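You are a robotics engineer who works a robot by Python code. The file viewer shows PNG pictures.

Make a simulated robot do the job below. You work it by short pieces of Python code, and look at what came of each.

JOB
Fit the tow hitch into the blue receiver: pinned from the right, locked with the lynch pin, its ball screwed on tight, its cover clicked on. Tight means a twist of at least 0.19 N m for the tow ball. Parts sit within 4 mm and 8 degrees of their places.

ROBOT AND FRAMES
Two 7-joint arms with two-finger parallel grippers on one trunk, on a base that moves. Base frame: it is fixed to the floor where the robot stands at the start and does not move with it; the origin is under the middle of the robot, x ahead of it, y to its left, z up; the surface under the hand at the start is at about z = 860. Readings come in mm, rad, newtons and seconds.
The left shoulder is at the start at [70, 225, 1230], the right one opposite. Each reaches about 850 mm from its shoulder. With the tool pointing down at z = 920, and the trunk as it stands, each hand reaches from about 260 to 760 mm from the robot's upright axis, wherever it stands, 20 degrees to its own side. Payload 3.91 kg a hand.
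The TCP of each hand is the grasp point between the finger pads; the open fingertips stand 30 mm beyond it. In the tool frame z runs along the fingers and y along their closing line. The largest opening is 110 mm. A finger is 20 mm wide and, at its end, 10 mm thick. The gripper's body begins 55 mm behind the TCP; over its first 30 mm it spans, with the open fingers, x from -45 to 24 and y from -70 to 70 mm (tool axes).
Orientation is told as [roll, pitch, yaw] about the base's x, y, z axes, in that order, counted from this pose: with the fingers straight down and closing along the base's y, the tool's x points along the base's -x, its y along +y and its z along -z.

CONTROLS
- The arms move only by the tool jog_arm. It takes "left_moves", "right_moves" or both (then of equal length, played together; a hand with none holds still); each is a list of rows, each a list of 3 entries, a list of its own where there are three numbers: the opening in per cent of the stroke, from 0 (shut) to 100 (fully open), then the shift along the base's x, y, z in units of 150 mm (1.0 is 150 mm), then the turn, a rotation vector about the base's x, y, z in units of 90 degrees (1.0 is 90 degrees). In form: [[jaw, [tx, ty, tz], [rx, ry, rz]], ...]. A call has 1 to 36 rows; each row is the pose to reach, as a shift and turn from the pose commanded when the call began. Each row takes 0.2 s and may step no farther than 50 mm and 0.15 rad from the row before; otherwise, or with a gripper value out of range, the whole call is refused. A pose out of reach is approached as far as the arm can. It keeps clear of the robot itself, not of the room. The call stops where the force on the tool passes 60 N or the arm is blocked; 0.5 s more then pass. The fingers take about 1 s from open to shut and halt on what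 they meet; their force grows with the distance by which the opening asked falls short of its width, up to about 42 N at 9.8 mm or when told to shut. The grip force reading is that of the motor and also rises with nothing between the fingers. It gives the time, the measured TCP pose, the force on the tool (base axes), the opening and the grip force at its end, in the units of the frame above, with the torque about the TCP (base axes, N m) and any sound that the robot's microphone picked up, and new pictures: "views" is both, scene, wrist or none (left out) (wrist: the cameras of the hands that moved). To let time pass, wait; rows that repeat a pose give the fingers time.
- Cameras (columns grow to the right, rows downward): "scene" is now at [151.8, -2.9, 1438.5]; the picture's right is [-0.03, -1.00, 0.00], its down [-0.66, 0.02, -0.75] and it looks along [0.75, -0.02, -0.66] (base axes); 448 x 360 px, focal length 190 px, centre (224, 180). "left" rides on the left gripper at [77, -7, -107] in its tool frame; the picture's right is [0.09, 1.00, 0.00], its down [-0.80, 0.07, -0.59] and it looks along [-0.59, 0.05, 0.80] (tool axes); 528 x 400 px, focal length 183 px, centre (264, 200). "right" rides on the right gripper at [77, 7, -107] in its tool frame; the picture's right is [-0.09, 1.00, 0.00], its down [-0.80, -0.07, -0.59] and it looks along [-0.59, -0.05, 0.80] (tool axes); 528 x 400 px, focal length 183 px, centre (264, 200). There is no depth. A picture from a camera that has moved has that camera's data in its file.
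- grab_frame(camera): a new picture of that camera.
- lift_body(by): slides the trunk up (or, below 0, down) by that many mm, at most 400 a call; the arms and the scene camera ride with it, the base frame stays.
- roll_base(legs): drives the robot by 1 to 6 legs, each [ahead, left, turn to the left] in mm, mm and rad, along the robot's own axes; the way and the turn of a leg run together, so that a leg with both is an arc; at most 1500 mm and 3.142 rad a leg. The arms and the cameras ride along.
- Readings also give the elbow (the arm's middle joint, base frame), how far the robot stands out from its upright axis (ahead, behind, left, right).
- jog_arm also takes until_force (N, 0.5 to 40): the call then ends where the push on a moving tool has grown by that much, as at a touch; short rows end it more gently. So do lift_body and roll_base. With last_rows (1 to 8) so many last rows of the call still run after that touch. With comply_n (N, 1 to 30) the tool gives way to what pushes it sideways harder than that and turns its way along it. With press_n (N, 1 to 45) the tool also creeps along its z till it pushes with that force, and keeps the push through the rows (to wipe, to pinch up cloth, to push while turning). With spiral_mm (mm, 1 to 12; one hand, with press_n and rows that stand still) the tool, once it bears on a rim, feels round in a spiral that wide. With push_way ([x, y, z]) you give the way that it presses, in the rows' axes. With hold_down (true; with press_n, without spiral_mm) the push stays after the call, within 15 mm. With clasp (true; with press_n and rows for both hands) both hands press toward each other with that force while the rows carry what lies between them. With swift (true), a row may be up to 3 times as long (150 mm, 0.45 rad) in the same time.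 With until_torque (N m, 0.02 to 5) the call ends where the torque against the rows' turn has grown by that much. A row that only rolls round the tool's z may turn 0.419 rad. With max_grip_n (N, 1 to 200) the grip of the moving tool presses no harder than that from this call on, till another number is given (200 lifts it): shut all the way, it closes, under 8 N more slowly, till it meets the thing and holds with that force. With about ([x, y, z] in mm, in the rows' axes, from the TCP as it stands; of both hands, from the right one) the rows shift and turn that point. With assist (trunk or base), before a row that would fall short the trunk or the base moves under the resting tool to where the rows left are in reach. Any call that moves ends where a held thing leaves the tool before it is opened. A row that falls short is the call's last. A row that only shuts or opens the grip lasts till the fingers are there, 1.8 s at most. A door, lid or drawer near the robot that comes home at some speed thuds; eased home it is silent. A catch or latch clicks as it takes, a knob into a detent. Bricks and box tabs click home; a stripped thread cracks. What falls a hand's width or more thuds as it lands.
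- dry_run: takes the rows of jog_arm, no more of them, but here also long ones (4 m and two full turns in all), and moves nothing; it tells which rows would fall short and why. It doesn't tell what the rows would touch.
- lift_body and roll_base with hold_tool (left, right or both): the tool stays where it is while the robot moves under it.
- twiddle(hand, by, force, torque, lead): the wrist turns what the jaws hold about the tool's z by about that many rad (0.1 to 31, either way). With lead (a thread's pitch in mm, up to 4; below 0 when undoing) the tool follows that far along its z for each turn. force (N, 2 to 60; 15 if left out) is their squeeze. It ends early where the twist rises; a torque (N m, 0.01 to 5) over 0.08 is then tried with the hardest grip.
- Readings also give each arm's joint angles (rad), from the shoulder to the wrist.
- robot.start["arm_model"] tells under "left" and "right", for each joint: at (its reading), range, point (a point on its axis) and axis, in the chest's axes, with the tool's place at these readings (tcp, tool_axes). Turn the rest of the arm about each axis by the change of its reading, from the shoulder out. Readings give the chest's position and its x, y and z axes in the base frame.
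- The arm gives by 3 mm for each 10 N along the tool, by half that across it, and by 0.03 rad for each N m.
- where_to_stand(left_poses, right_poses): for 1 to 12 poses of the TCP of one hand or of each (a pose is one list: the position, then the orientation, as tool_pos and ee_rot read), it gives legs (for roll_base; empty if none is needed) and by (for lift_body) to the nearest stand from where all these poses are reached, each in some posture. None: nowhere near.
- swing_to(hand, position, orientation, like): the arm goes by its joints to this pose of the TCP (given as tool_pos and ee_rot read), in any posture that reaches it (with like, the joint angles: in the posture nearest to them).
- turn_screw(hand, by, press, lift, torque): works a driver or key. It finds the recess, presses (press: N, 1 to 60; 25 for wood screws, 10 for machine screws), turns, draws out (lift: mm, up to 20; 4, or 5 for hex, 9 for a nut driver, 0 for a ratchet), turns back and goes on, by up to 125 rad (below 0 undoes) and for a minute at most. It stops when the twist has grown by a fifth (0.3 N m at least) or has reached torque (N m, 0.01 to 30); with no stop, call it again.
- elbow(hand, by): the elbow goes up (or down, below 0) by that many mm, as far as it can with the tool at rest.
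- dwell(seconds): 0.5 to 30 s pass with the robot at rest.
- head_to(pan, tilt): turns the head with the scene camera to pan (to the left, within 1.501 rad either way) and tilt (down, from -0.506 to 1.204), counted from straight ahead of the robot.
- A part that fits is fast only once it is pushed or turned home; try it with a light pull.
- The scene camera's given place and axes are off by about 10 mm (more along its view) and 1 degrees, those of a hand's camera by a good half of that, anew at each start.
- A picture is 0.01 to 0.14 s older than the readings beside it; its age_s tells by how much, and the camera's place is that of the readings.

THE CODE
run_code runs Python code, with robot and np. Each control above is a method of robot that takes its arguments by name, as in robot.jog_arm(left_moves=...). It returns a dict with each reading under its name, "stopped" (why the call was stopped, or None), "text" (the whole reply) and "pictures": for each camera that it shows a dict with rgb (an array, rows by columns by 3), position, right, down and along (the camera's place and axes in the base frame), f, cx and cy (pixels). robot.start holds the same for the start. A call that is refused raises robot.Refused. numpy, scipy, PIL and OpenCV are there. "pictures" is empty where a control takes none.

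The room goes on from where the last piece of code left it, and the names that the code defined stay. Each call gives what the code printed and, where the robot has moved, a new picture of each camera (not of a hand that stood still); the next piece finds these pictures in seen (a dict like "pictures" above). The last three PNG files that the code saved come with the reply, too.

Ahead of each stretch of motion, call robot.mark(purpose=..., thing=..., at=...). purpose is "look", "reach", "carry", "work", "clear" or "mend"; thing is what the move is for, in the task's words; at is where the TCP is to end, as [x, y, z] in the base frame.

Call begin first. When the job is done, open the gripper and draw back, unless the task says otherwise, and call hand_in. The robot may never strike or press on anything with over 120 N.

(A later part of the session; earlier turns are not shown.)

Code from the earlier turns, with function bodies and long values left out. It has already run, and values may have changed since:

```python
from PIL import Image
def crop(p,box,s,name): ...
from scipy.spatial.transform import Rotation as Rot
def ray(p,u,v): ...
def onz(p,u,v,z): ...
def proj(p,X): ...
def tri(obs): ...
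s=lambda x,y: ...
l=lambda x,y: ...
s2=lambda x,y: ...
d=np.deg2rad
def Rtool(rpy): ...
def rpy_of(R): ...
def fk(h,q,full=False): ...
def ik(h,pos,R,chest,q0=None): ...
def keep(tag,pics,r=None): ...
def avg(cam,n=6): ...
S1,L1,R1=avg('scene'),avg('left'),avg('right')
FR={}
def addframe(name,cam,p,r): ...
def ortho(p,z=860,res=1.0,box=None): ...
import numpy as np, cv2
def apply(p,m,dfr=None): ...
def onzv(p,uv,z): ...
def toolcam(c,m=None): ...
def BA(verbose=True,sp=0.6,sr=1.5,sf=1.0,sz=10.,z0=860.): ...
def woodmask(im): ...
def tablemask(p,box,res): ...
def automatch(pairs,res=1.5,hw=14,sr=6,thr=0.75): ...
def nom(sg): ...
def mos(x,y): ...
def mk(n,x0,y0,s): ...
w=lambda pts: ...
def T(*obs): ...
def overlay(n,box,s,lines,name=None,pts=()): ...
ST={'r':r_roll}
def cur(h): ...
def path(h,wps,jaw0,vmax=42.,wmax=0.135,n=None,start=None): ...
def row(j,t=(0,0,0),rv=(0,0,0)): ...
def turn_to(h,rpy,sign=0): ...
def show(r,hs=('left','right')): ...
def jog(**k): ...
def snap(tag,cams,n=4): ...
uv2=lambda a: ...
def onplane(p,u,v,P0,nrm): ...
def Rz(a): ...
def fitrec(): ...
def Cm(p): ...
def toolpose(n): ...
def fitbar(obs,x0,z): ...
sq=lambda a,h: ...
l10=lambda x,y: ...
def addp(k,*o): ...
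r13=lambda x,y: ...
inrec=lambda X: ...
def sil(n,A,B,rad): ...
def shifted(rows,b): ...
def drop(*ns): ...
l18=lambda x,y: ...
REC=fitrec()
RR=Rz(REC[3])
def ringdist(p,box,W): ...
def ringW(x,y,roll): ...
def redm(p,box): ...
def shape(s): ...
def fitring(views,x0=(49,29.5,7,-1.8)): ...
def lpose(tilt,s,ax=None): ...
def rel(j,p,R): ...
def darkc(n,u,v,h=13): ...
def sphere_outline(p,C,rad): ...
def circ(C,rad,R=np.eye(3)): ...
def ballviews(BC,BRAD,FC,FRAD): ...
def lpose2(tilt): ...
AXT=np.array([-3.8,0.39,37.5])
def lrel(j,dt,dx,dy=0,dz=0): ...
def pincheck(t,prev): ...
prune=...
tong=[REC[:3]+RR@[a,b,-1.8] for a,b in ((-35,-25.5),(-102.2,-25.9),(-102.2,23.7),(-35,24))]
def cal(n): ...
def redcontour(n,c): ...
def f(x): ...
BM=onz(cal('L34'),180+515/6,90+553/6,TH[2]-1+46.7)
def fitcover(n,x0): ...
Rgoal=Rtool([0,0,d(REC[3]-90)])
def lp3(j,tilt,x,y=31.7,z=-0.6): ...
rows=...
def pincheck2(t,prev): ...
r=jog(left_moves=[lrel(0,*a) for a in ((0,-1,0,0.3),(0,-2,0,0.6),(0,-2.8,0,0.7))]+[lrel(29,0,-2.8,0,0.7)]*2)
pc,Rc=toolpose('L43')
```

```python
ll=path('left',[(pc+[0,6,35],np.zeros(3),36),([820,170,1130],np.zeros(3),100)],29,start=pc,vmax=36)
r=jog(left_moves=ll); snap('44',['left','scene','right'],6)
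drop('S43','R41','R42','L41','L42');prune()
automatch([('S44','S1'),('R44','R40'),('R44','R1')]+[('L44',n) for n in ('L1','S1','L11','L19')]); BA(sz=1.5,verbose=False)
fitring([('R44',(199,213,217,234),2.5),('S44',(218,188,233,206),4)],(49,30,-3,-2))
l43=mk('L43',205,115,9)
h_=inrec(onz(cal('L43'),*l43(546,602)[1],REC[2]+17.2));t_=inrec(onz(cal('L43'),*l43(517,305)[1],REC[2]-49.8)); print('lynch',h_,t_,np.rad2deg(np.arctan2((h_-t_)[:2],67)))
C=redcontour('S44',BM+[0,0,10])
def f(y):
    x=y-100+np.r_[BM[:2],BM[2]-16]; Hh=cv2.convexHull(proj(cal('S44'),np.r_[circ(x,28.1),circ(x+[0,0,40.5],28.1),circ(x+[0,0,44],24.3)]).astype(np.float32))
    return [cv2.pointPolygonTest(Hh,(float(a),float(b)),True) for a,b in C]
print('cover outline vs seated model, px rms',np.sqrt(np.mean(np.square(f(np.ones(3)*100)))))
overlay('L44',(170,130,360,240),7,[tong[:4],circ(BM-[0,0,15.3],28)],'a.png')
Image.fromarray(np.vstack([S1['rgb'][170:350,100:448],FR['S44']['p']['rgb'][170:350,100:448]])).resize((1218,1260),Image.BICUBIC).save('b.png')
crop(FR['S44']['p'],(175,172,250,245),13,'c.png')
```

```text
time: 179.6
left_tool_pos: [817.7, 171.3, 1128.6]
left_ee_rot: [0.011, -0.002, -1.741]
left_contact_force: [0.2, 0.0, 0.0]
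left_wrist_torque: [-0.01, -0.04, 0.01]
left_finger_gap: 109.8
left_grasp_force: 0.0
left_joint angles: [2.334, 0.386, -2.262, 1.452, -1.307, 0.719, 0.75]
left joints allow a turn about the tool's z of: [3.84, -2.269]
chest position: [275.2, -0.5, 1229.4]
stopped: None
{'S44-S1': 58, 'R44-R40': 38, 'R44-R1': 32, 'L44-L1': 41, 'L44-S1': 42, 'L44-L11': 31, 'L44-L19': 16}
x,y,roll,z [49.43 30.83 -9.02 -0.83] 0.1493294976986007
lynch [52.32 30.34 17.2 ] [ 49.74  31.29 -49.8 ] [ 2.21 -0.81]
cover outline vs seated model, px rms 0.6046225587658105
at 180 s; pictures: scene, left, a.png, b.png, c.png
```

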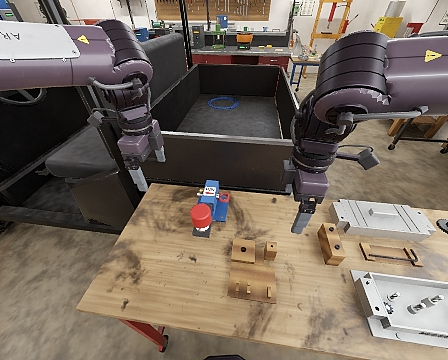

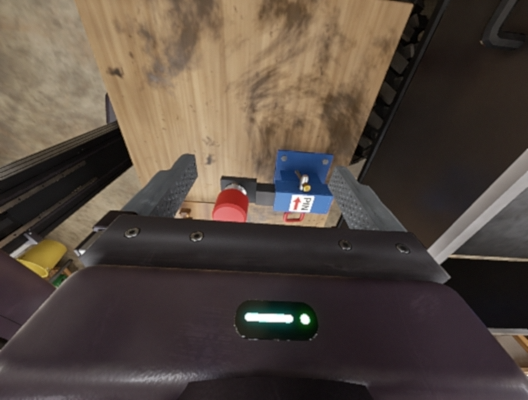

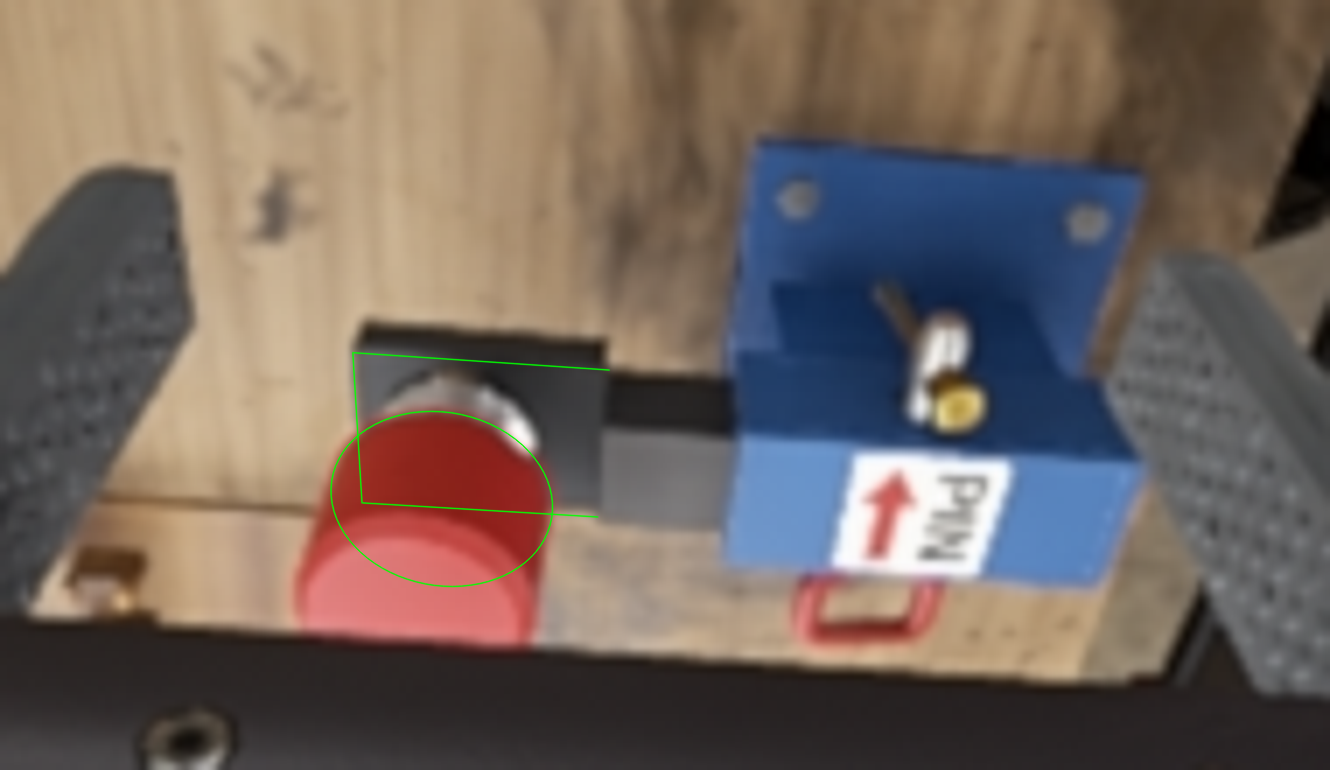

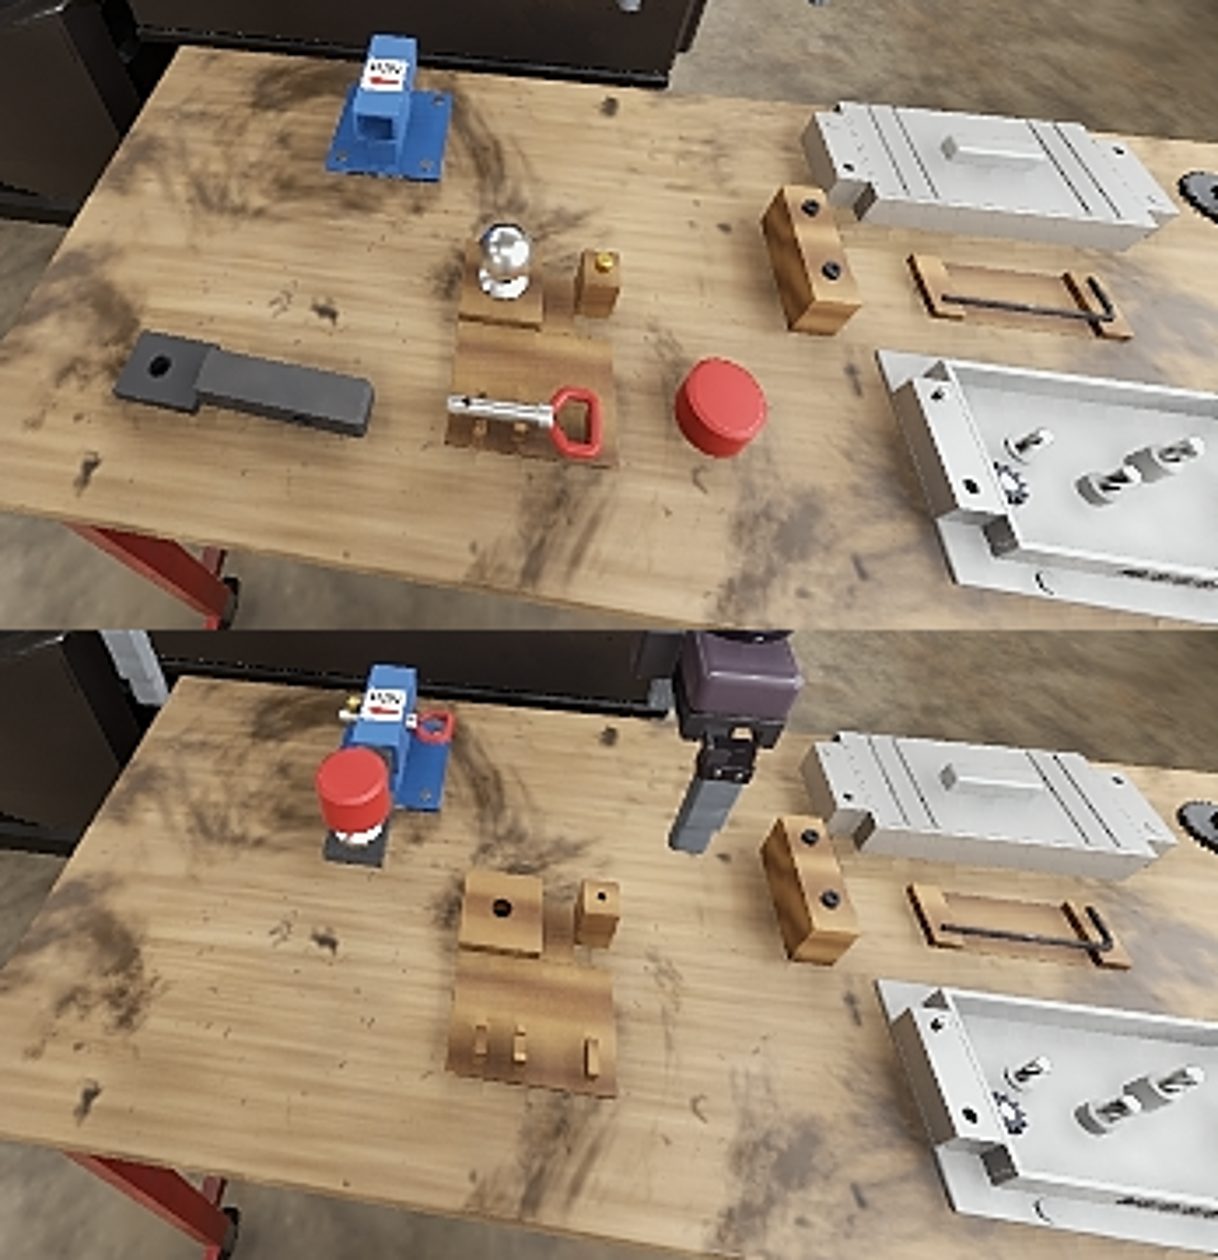

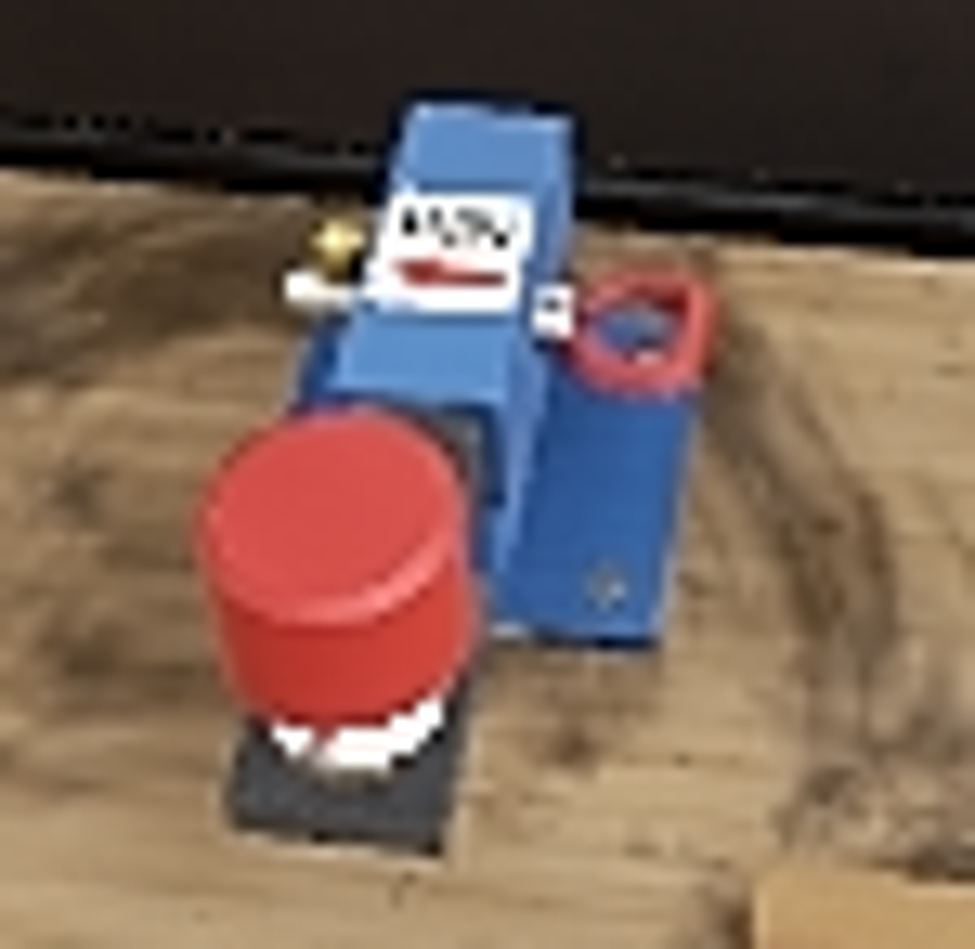

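```python
r=robot.dwell(seconds=3); ST['r']=r; snap('45',['left','scene','right'],8)
automatch([('S45','S1'),('R45','R40'),('R45','R1'),('L45','L44'),('L45','L1')]); BA(sz=1.5,verbose=False)
for t in ('40','43','44','45'):
    print(t,end=' '); fitring([('R'+t,(199,213,217,234),2.5),('S'+t,(218,188,233,206),4)],(49,30,-3,-2))
Image.fromarray(np.hstack([FR[n]['p']['rgb'][160:205,285:325] for n in ('L44','L45')])).resize((1600,900),Image.BICUBIC).save('a.png')
Image.fromarray(np.hstack([FR[n]['p']['rgb'][205:240,185:220] for n in ('R40','R43','R44','R45')])).resize((1680,420),Image.BICUBIC).save('b.png')
l44=mk('L44',170,130,7)
h_=inrec(onz(cal('L44'),*l44(958,404)[1],REC[2]+17.1));t_=inrec(onz(cal('L44'),*l44(884,290)[1],REC[2]-49.2)); print('lynch',h_,t_,np.rad2deg(np.arctan2((h_-t_)[:2],66.3)))
```

```text
{'S45-S1': 58, 'R45-R40': 42, 'R45-R1': 37, 'L45-L44': 55, 'L45-L1': 44}
40 x,y,roll,z [50.26 31.03 -8.52 -1.02] 0.14075107875112872
43 x,y,roll,z [48.07 30.55 -3.35 -0.7 ] 0.14325335935948766
44 x,y,roll,z [49.46 30.85 -9.   -0.86] 0.14933411216638331
45 x,y,roll,z [49.19 30.54 -9.26 -0.49] 0.15194359086975692
lynch [53.19 32.84 17.1 ] [ 45.07  29.15 -49.2 ] [6.98 3.18]
at 183 s; pictures: scene, a.png, b.png
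```

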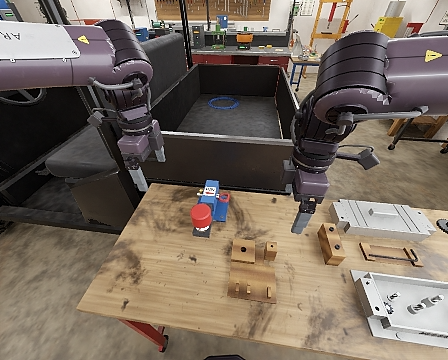

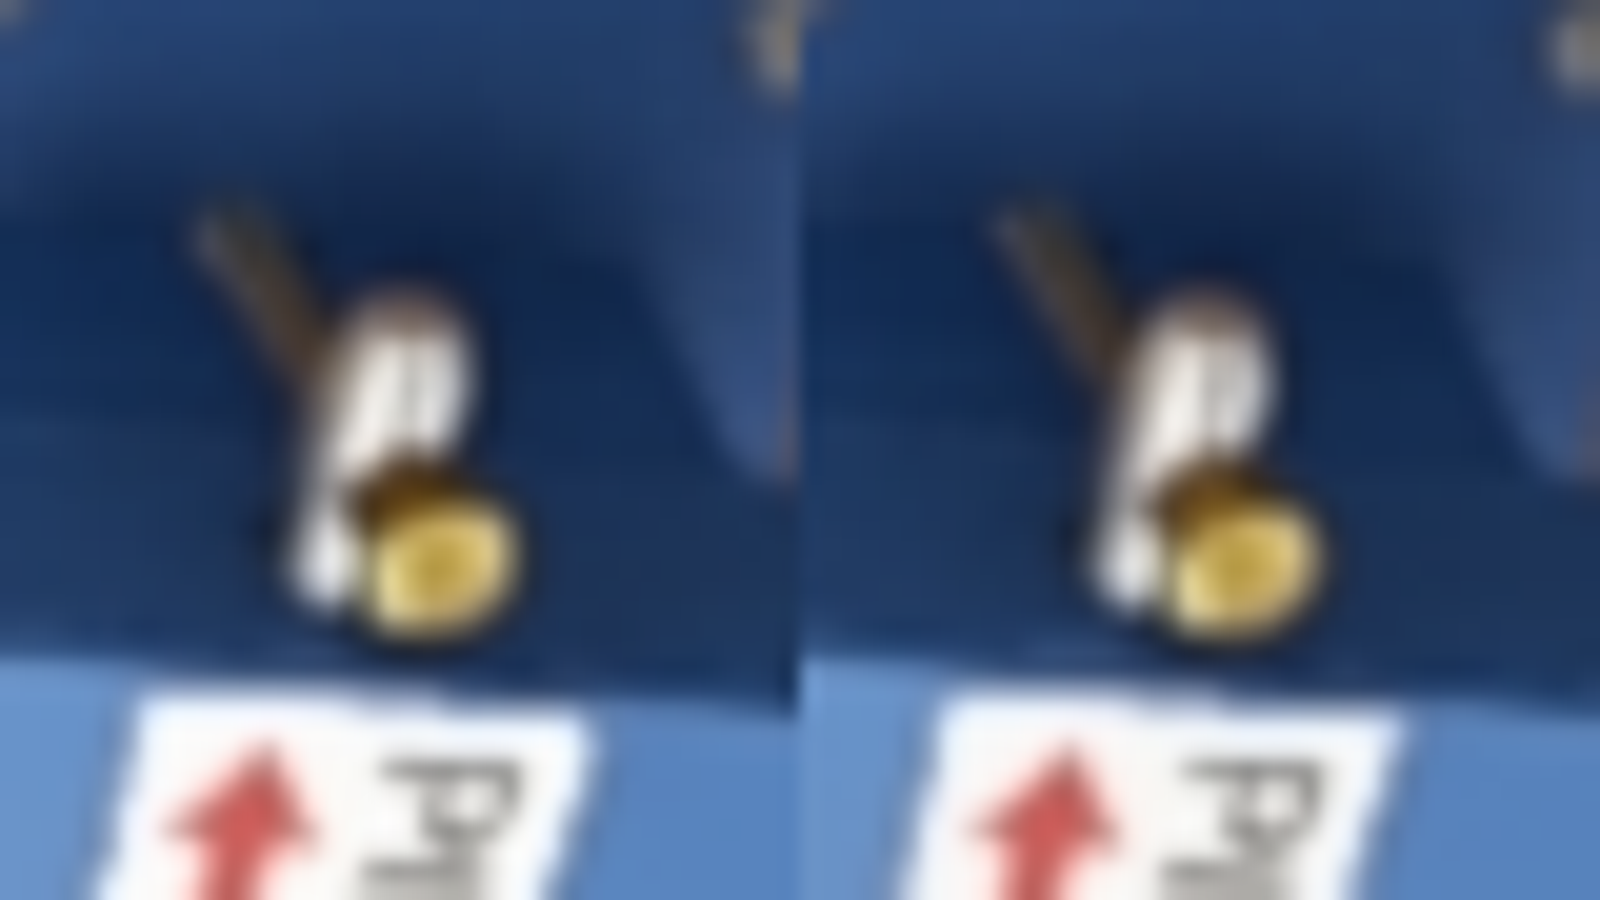

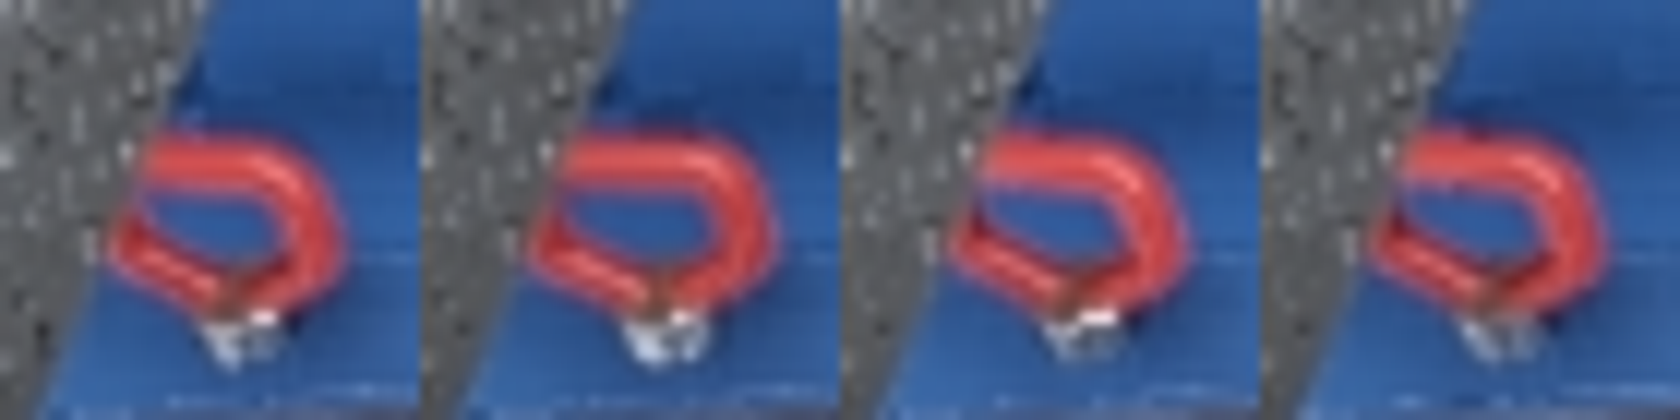

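```python
pc,Rc=toolpose('L45'); rvl=Rot.from_matrix(Rgoal@Rc.T).as_rotvec()
GL3=REC[:3]+RR@[51,32.6,0]-Rgoal@AXT
robot.mark(purpose='mend',thing='pin',at=GL3.tolist())
ll=path('left',[(GL3+[-1,4,36],rvl,32),(GL3,rvl,26)],100,start=pc,vmax=30)
r=jog(left_moves=ll); snap('46',['left'],6)
drop('S44','R44','L45','R43');prune()
automatch([('L46',n) for n in ('L19','L22','L43','L40')]); BA(sz=1.5,verbose=False)
pc,Rc=toolpose('L46'); print(inrec(pc+Rc@AXT),np.rad2deg(rpy_of(Rc)))
if r['stopped'] is None and np.linalg.norm(r['left_contact_force'])<4:
    rows=[lp3(0,t,x,31.6,-0.2) for t,x in ((0,51),(0,50.7),(1.5,50.3),(4.5,50),(8,49.8),(11,49.8),(13,49.8))]
    r=jog(left_moves=rows); print(RR.T@r['left_contact_force'])
    pincheck2('47','45')
    pc,Rc=toolpose('L47'); print(inrec(pc+Rc@AXT),np.rad2deg(rpy_of(Rc)))
```

```text
time: 184.9
left_tool_pos: [884.3, 60.5, 981.2]
left_ee_rot: [-0.002, 0.004, -1.739]
left_contact_force: [0.3, -0.9, -0.1]
left_wrist_torque: [0.05, -0.02, 0.05]
left_finger_gap: 29.5
left_grasp_force: 0.1
left_joint angles: [1.899, 0.0, -2.274, 0.976, -1.148, 0.653, 0.833]
left joints allow a turn about the tool's z of: [4.014, -2.443]
chest position: [274.4, -1.8, 1229.4]
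stopped: None
{'L46-L19': 12, 'L46-L22': 15, 'L46-L43': 14, 'L46-L40': 12}
[51.02 31.27  0.03] [ -0.23   0.21 -99.79]
time: 186.6
left_tool_pos: [873.5, 65.9, 980.5]
left_ee_rot: [0.226, -0.006, -1.74]
left_contact_force: [1.2, -1.1, 0.5]
left_wrist_torque: [-0.05, -0.03, -0.02]
left_finger_gap: 10.4
left_grasp_force: 42.0
left_joint angles: [1.948, 0.225, -2.155, 1.361, -1.016, 0.271, 1.007]
left joints allow a turn about the tool's z of: [4.189, -2.269]
chest position: [274.1, -1.4, 1229.3]
stopped: None
[ 1.37 -0.88  0.5 ]
{'S47-S1': 59, 'R47-R40': 41, 'R47-R1': 36, 'L47-L22': 10, 'L47-L19': 8}
x,y,roll,z [50.88 30.7   2.47 -1.91] 0.1605896158971167
x,y,roll,z [49.13 30.9   4.03 -0.28] 0.1518497788252611
[49.03 32.64  0.28] [ 12.92  -0.24 -99.82]
at 187 s; pictures: scene, left, b.png
```

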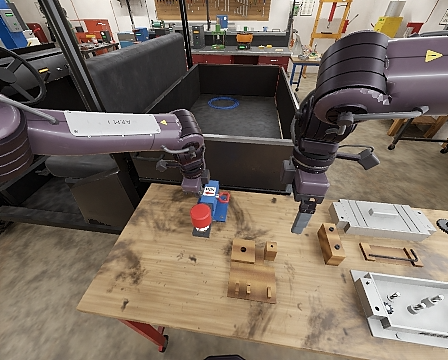

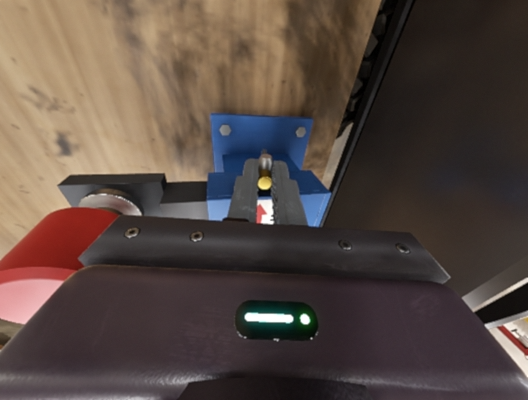

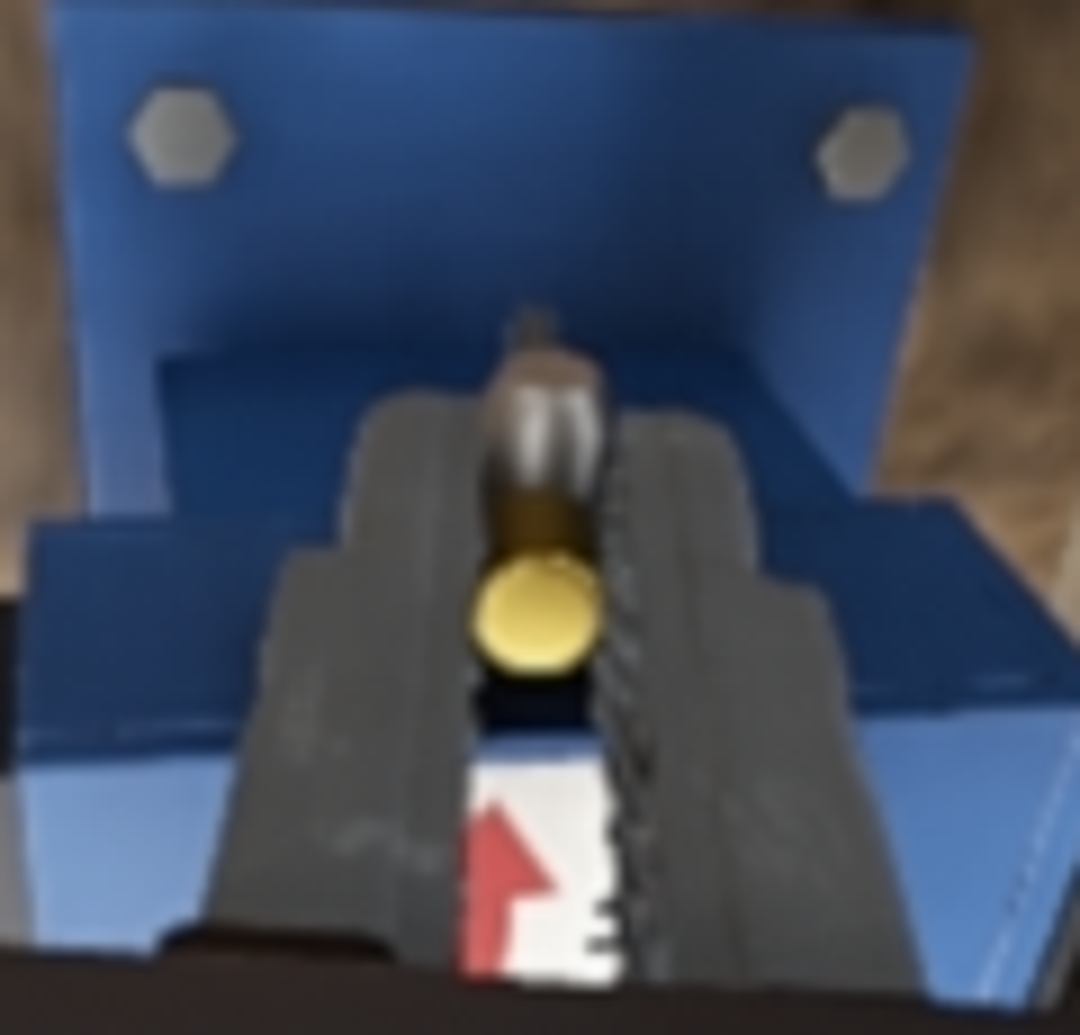

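```python
ax_now=pc+Rc@AXT
r=jog(left_moves=[lrel(0,*a) for a in ((-1.5,0.1,-0.2),(-4.5,0.2,-0.5),(-7.5,0.2,-0.7),(-10,0.2,-0.8),(-11,0.2,-0.8))]+[lrel(29,-11,0.2,-0.8)]*3)
pincheck2('48','47')
pc,Rc=toolpose('L48'); print(inrec(pc+Rc@AXT),np.rad2deg(rpy_of(Rc)))
```

```text
time: 188.6
left_tool_pos: [882.0, 61.7, 981.3]
left_ee_rot: [0.04, -0.006, -1.738]
left_contact_force: [1.1, 0.0, 0.0]
left_mean force: [0.03, 0.1, 0.05]
left_wrist_torque: [-0.01, 0.02, 0.02]
left_finger_gap: 32.2
left_grasp_force: 0.0
left_joint angles: [1.906, 0.065, -2.213, 1.065, -1.136, 0.559, 0.862]
left joints allow a turn about the tool's z of: [4.189, -2.269]
chest position: [274.2, -1.6, 1229.3]
stopped: None
{'S48-S1': 57, 'R48-R40': 41, 'R48-R1': 36, 'L48-L22': 14, 'L48-L19': 12}
x,y,roll,z [50.72 30.4   3.48 -2.02] 0.1762630512707543
x,y,roll,z [48.81 30.46  5.36 -0.16] 0.15455881995895704
[49.22 31.35  0.47] [  2.15  -0.38 -99.74]
at 189 s; pictures: scene, left, b.png
```

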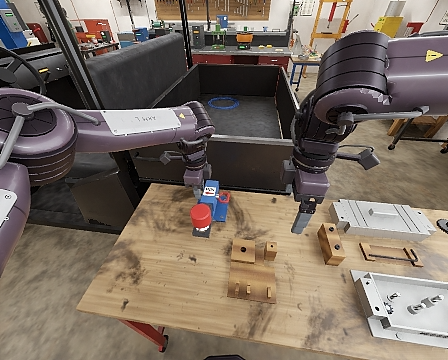

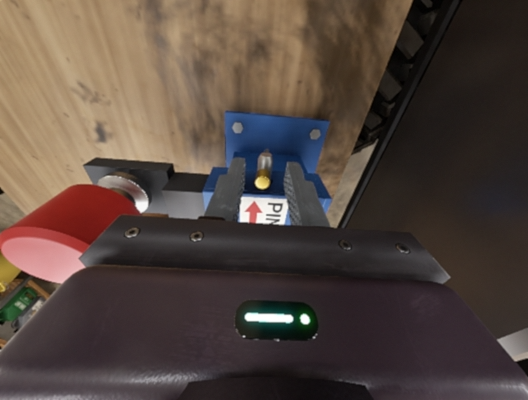

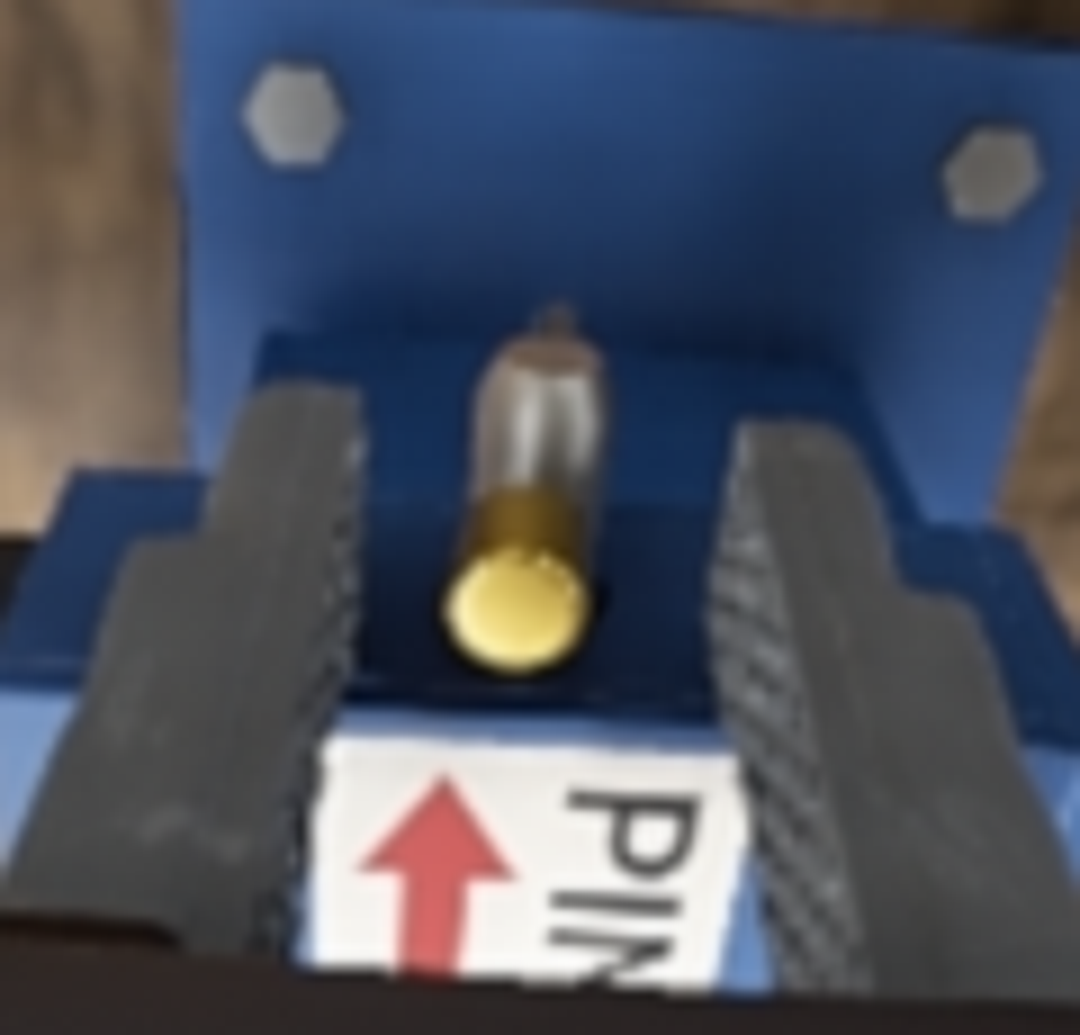

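```python
robot.mark(purpose='clear',thing='lynch pin',at=[835,160,1110])
ll=path('left',[(pc+[0,6,35],np.zeros(3),36),([835,160,1110],np.zeros(3),100)],29,start=pc,vmax=36)
r=jog(left_moves=ll)
r=robot.dwell(seconds=3); ST['r']=r; snap('49',['left','scene','right'],8)
drop('S48','R47','L47','L46');prune()
automatch([('S49','S1'),('R49','R40'),('R49','R1')]+[('L49',n) for n in ('L1','S1','L11','L44')]); BA(sz=1.5,verbose=False)
fitring([('S49',(218,188,233,206),4)],(49,30,3,-2))
fitring([('R49',(199,213,217,234),2.5),('S49',(218,188,233,206),4)],(49,30,3,-2))
ax=REC[:3]+RR@[49.1,30.8,-1]
Ls=[[ax+18*(RR@[-np.sin(d(t)),0,np.cos(d(t))]),ax-49*(RR@[-np.sin(d(t)),0,np.cos(d(t))])] for t in (0,8)]
c=proj(cal('L49'),ax)[0].astype(int); bx_=(c[0]-22,c[1]-25,c[0]+22,c[1]+20); print(bx_)
overlay('L49',bx_,20,Ls,'a.png')
crop(FR['L49']['p'],(160,130,350,240),7,'b.png')
```

```text
time: 191.2
left_tool_pos: [834.6, 160.9, 1108.7]
left_ee_rot: [0.04, -0.006, -1.74]
left_contact_force: [-1.1, 0.4, -0.5]
left_wrist_torque: [0.02, -0.01, 0.0]
left_finger_gap: 110.0
left_grasp_force: 0.0
left_joint angles: [2.241, 0.386, -2.192, 1.407, -1.312, 0.634, 0.754]
left joints allow a turn about the tool's z of: [3.84, -2.269]
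chest position: [274.8, -1.1, 1228.2]
stopped: None
{'S49-S1': 57, 'R49-R40': 41, 'R49-R1': 36, 'L49-L1': 35, 'L49-S1': 35, 'L49-L11': 28, 'L49-L44': 46}
x,y,roll,z [50.73 30.43  4.12 -1.87] 0.18864856862644266
x,y,roll,z [48.98 30.84  5.   -0.54] 0.16260775876860245
(np.int64(271), np.int64(158), np.int64(315), np.int64(203))
at 194 s; pictures: scene, left, a.png, b.png
```

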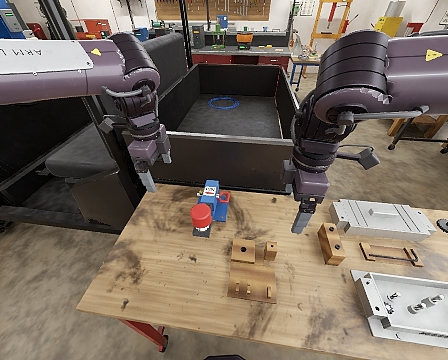

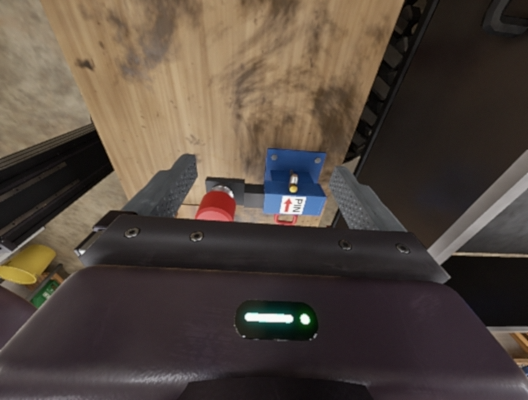

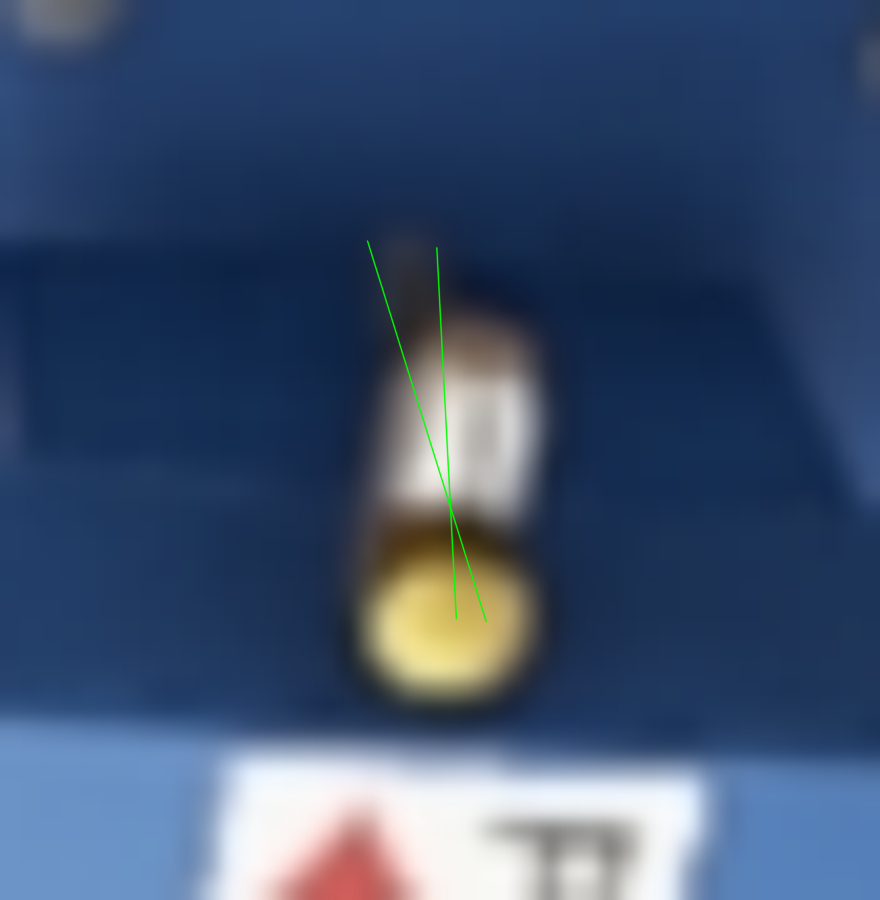

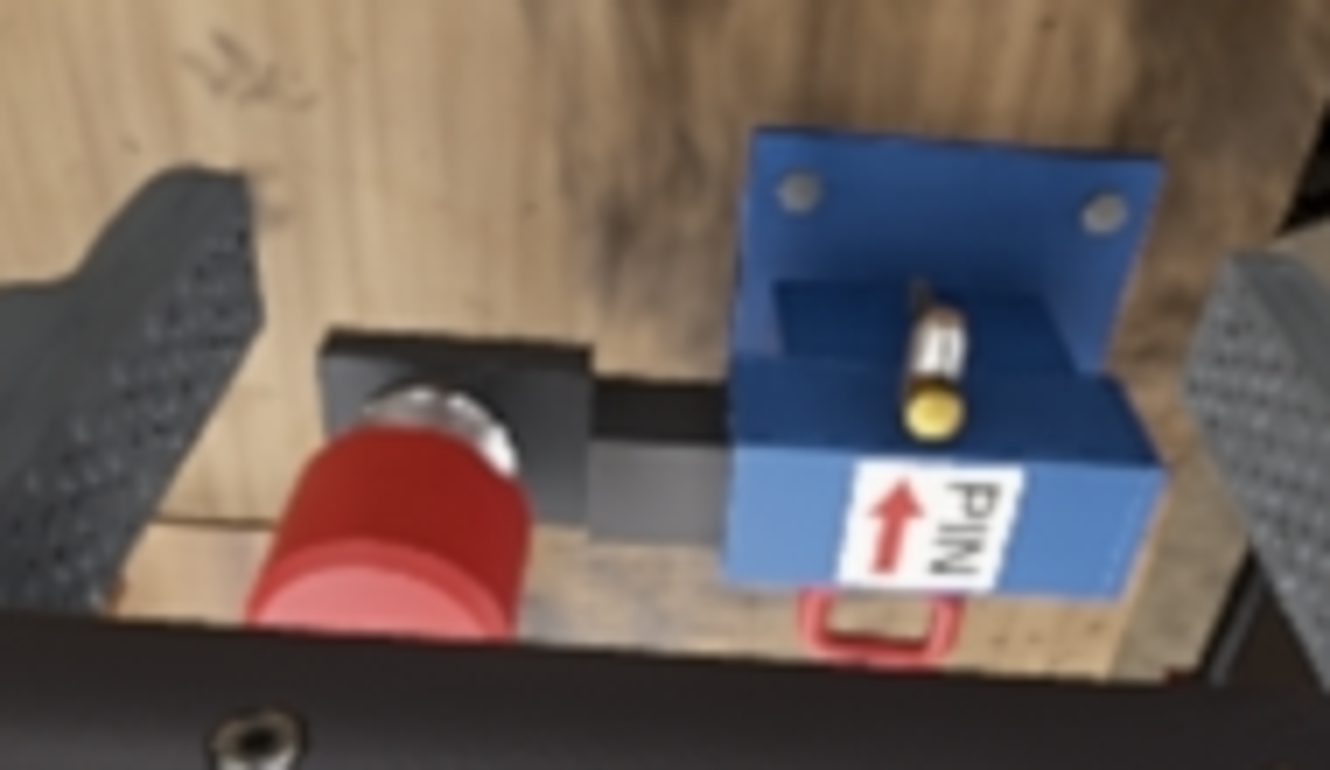

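Request:
hand_in()

```text
Handed in.
```

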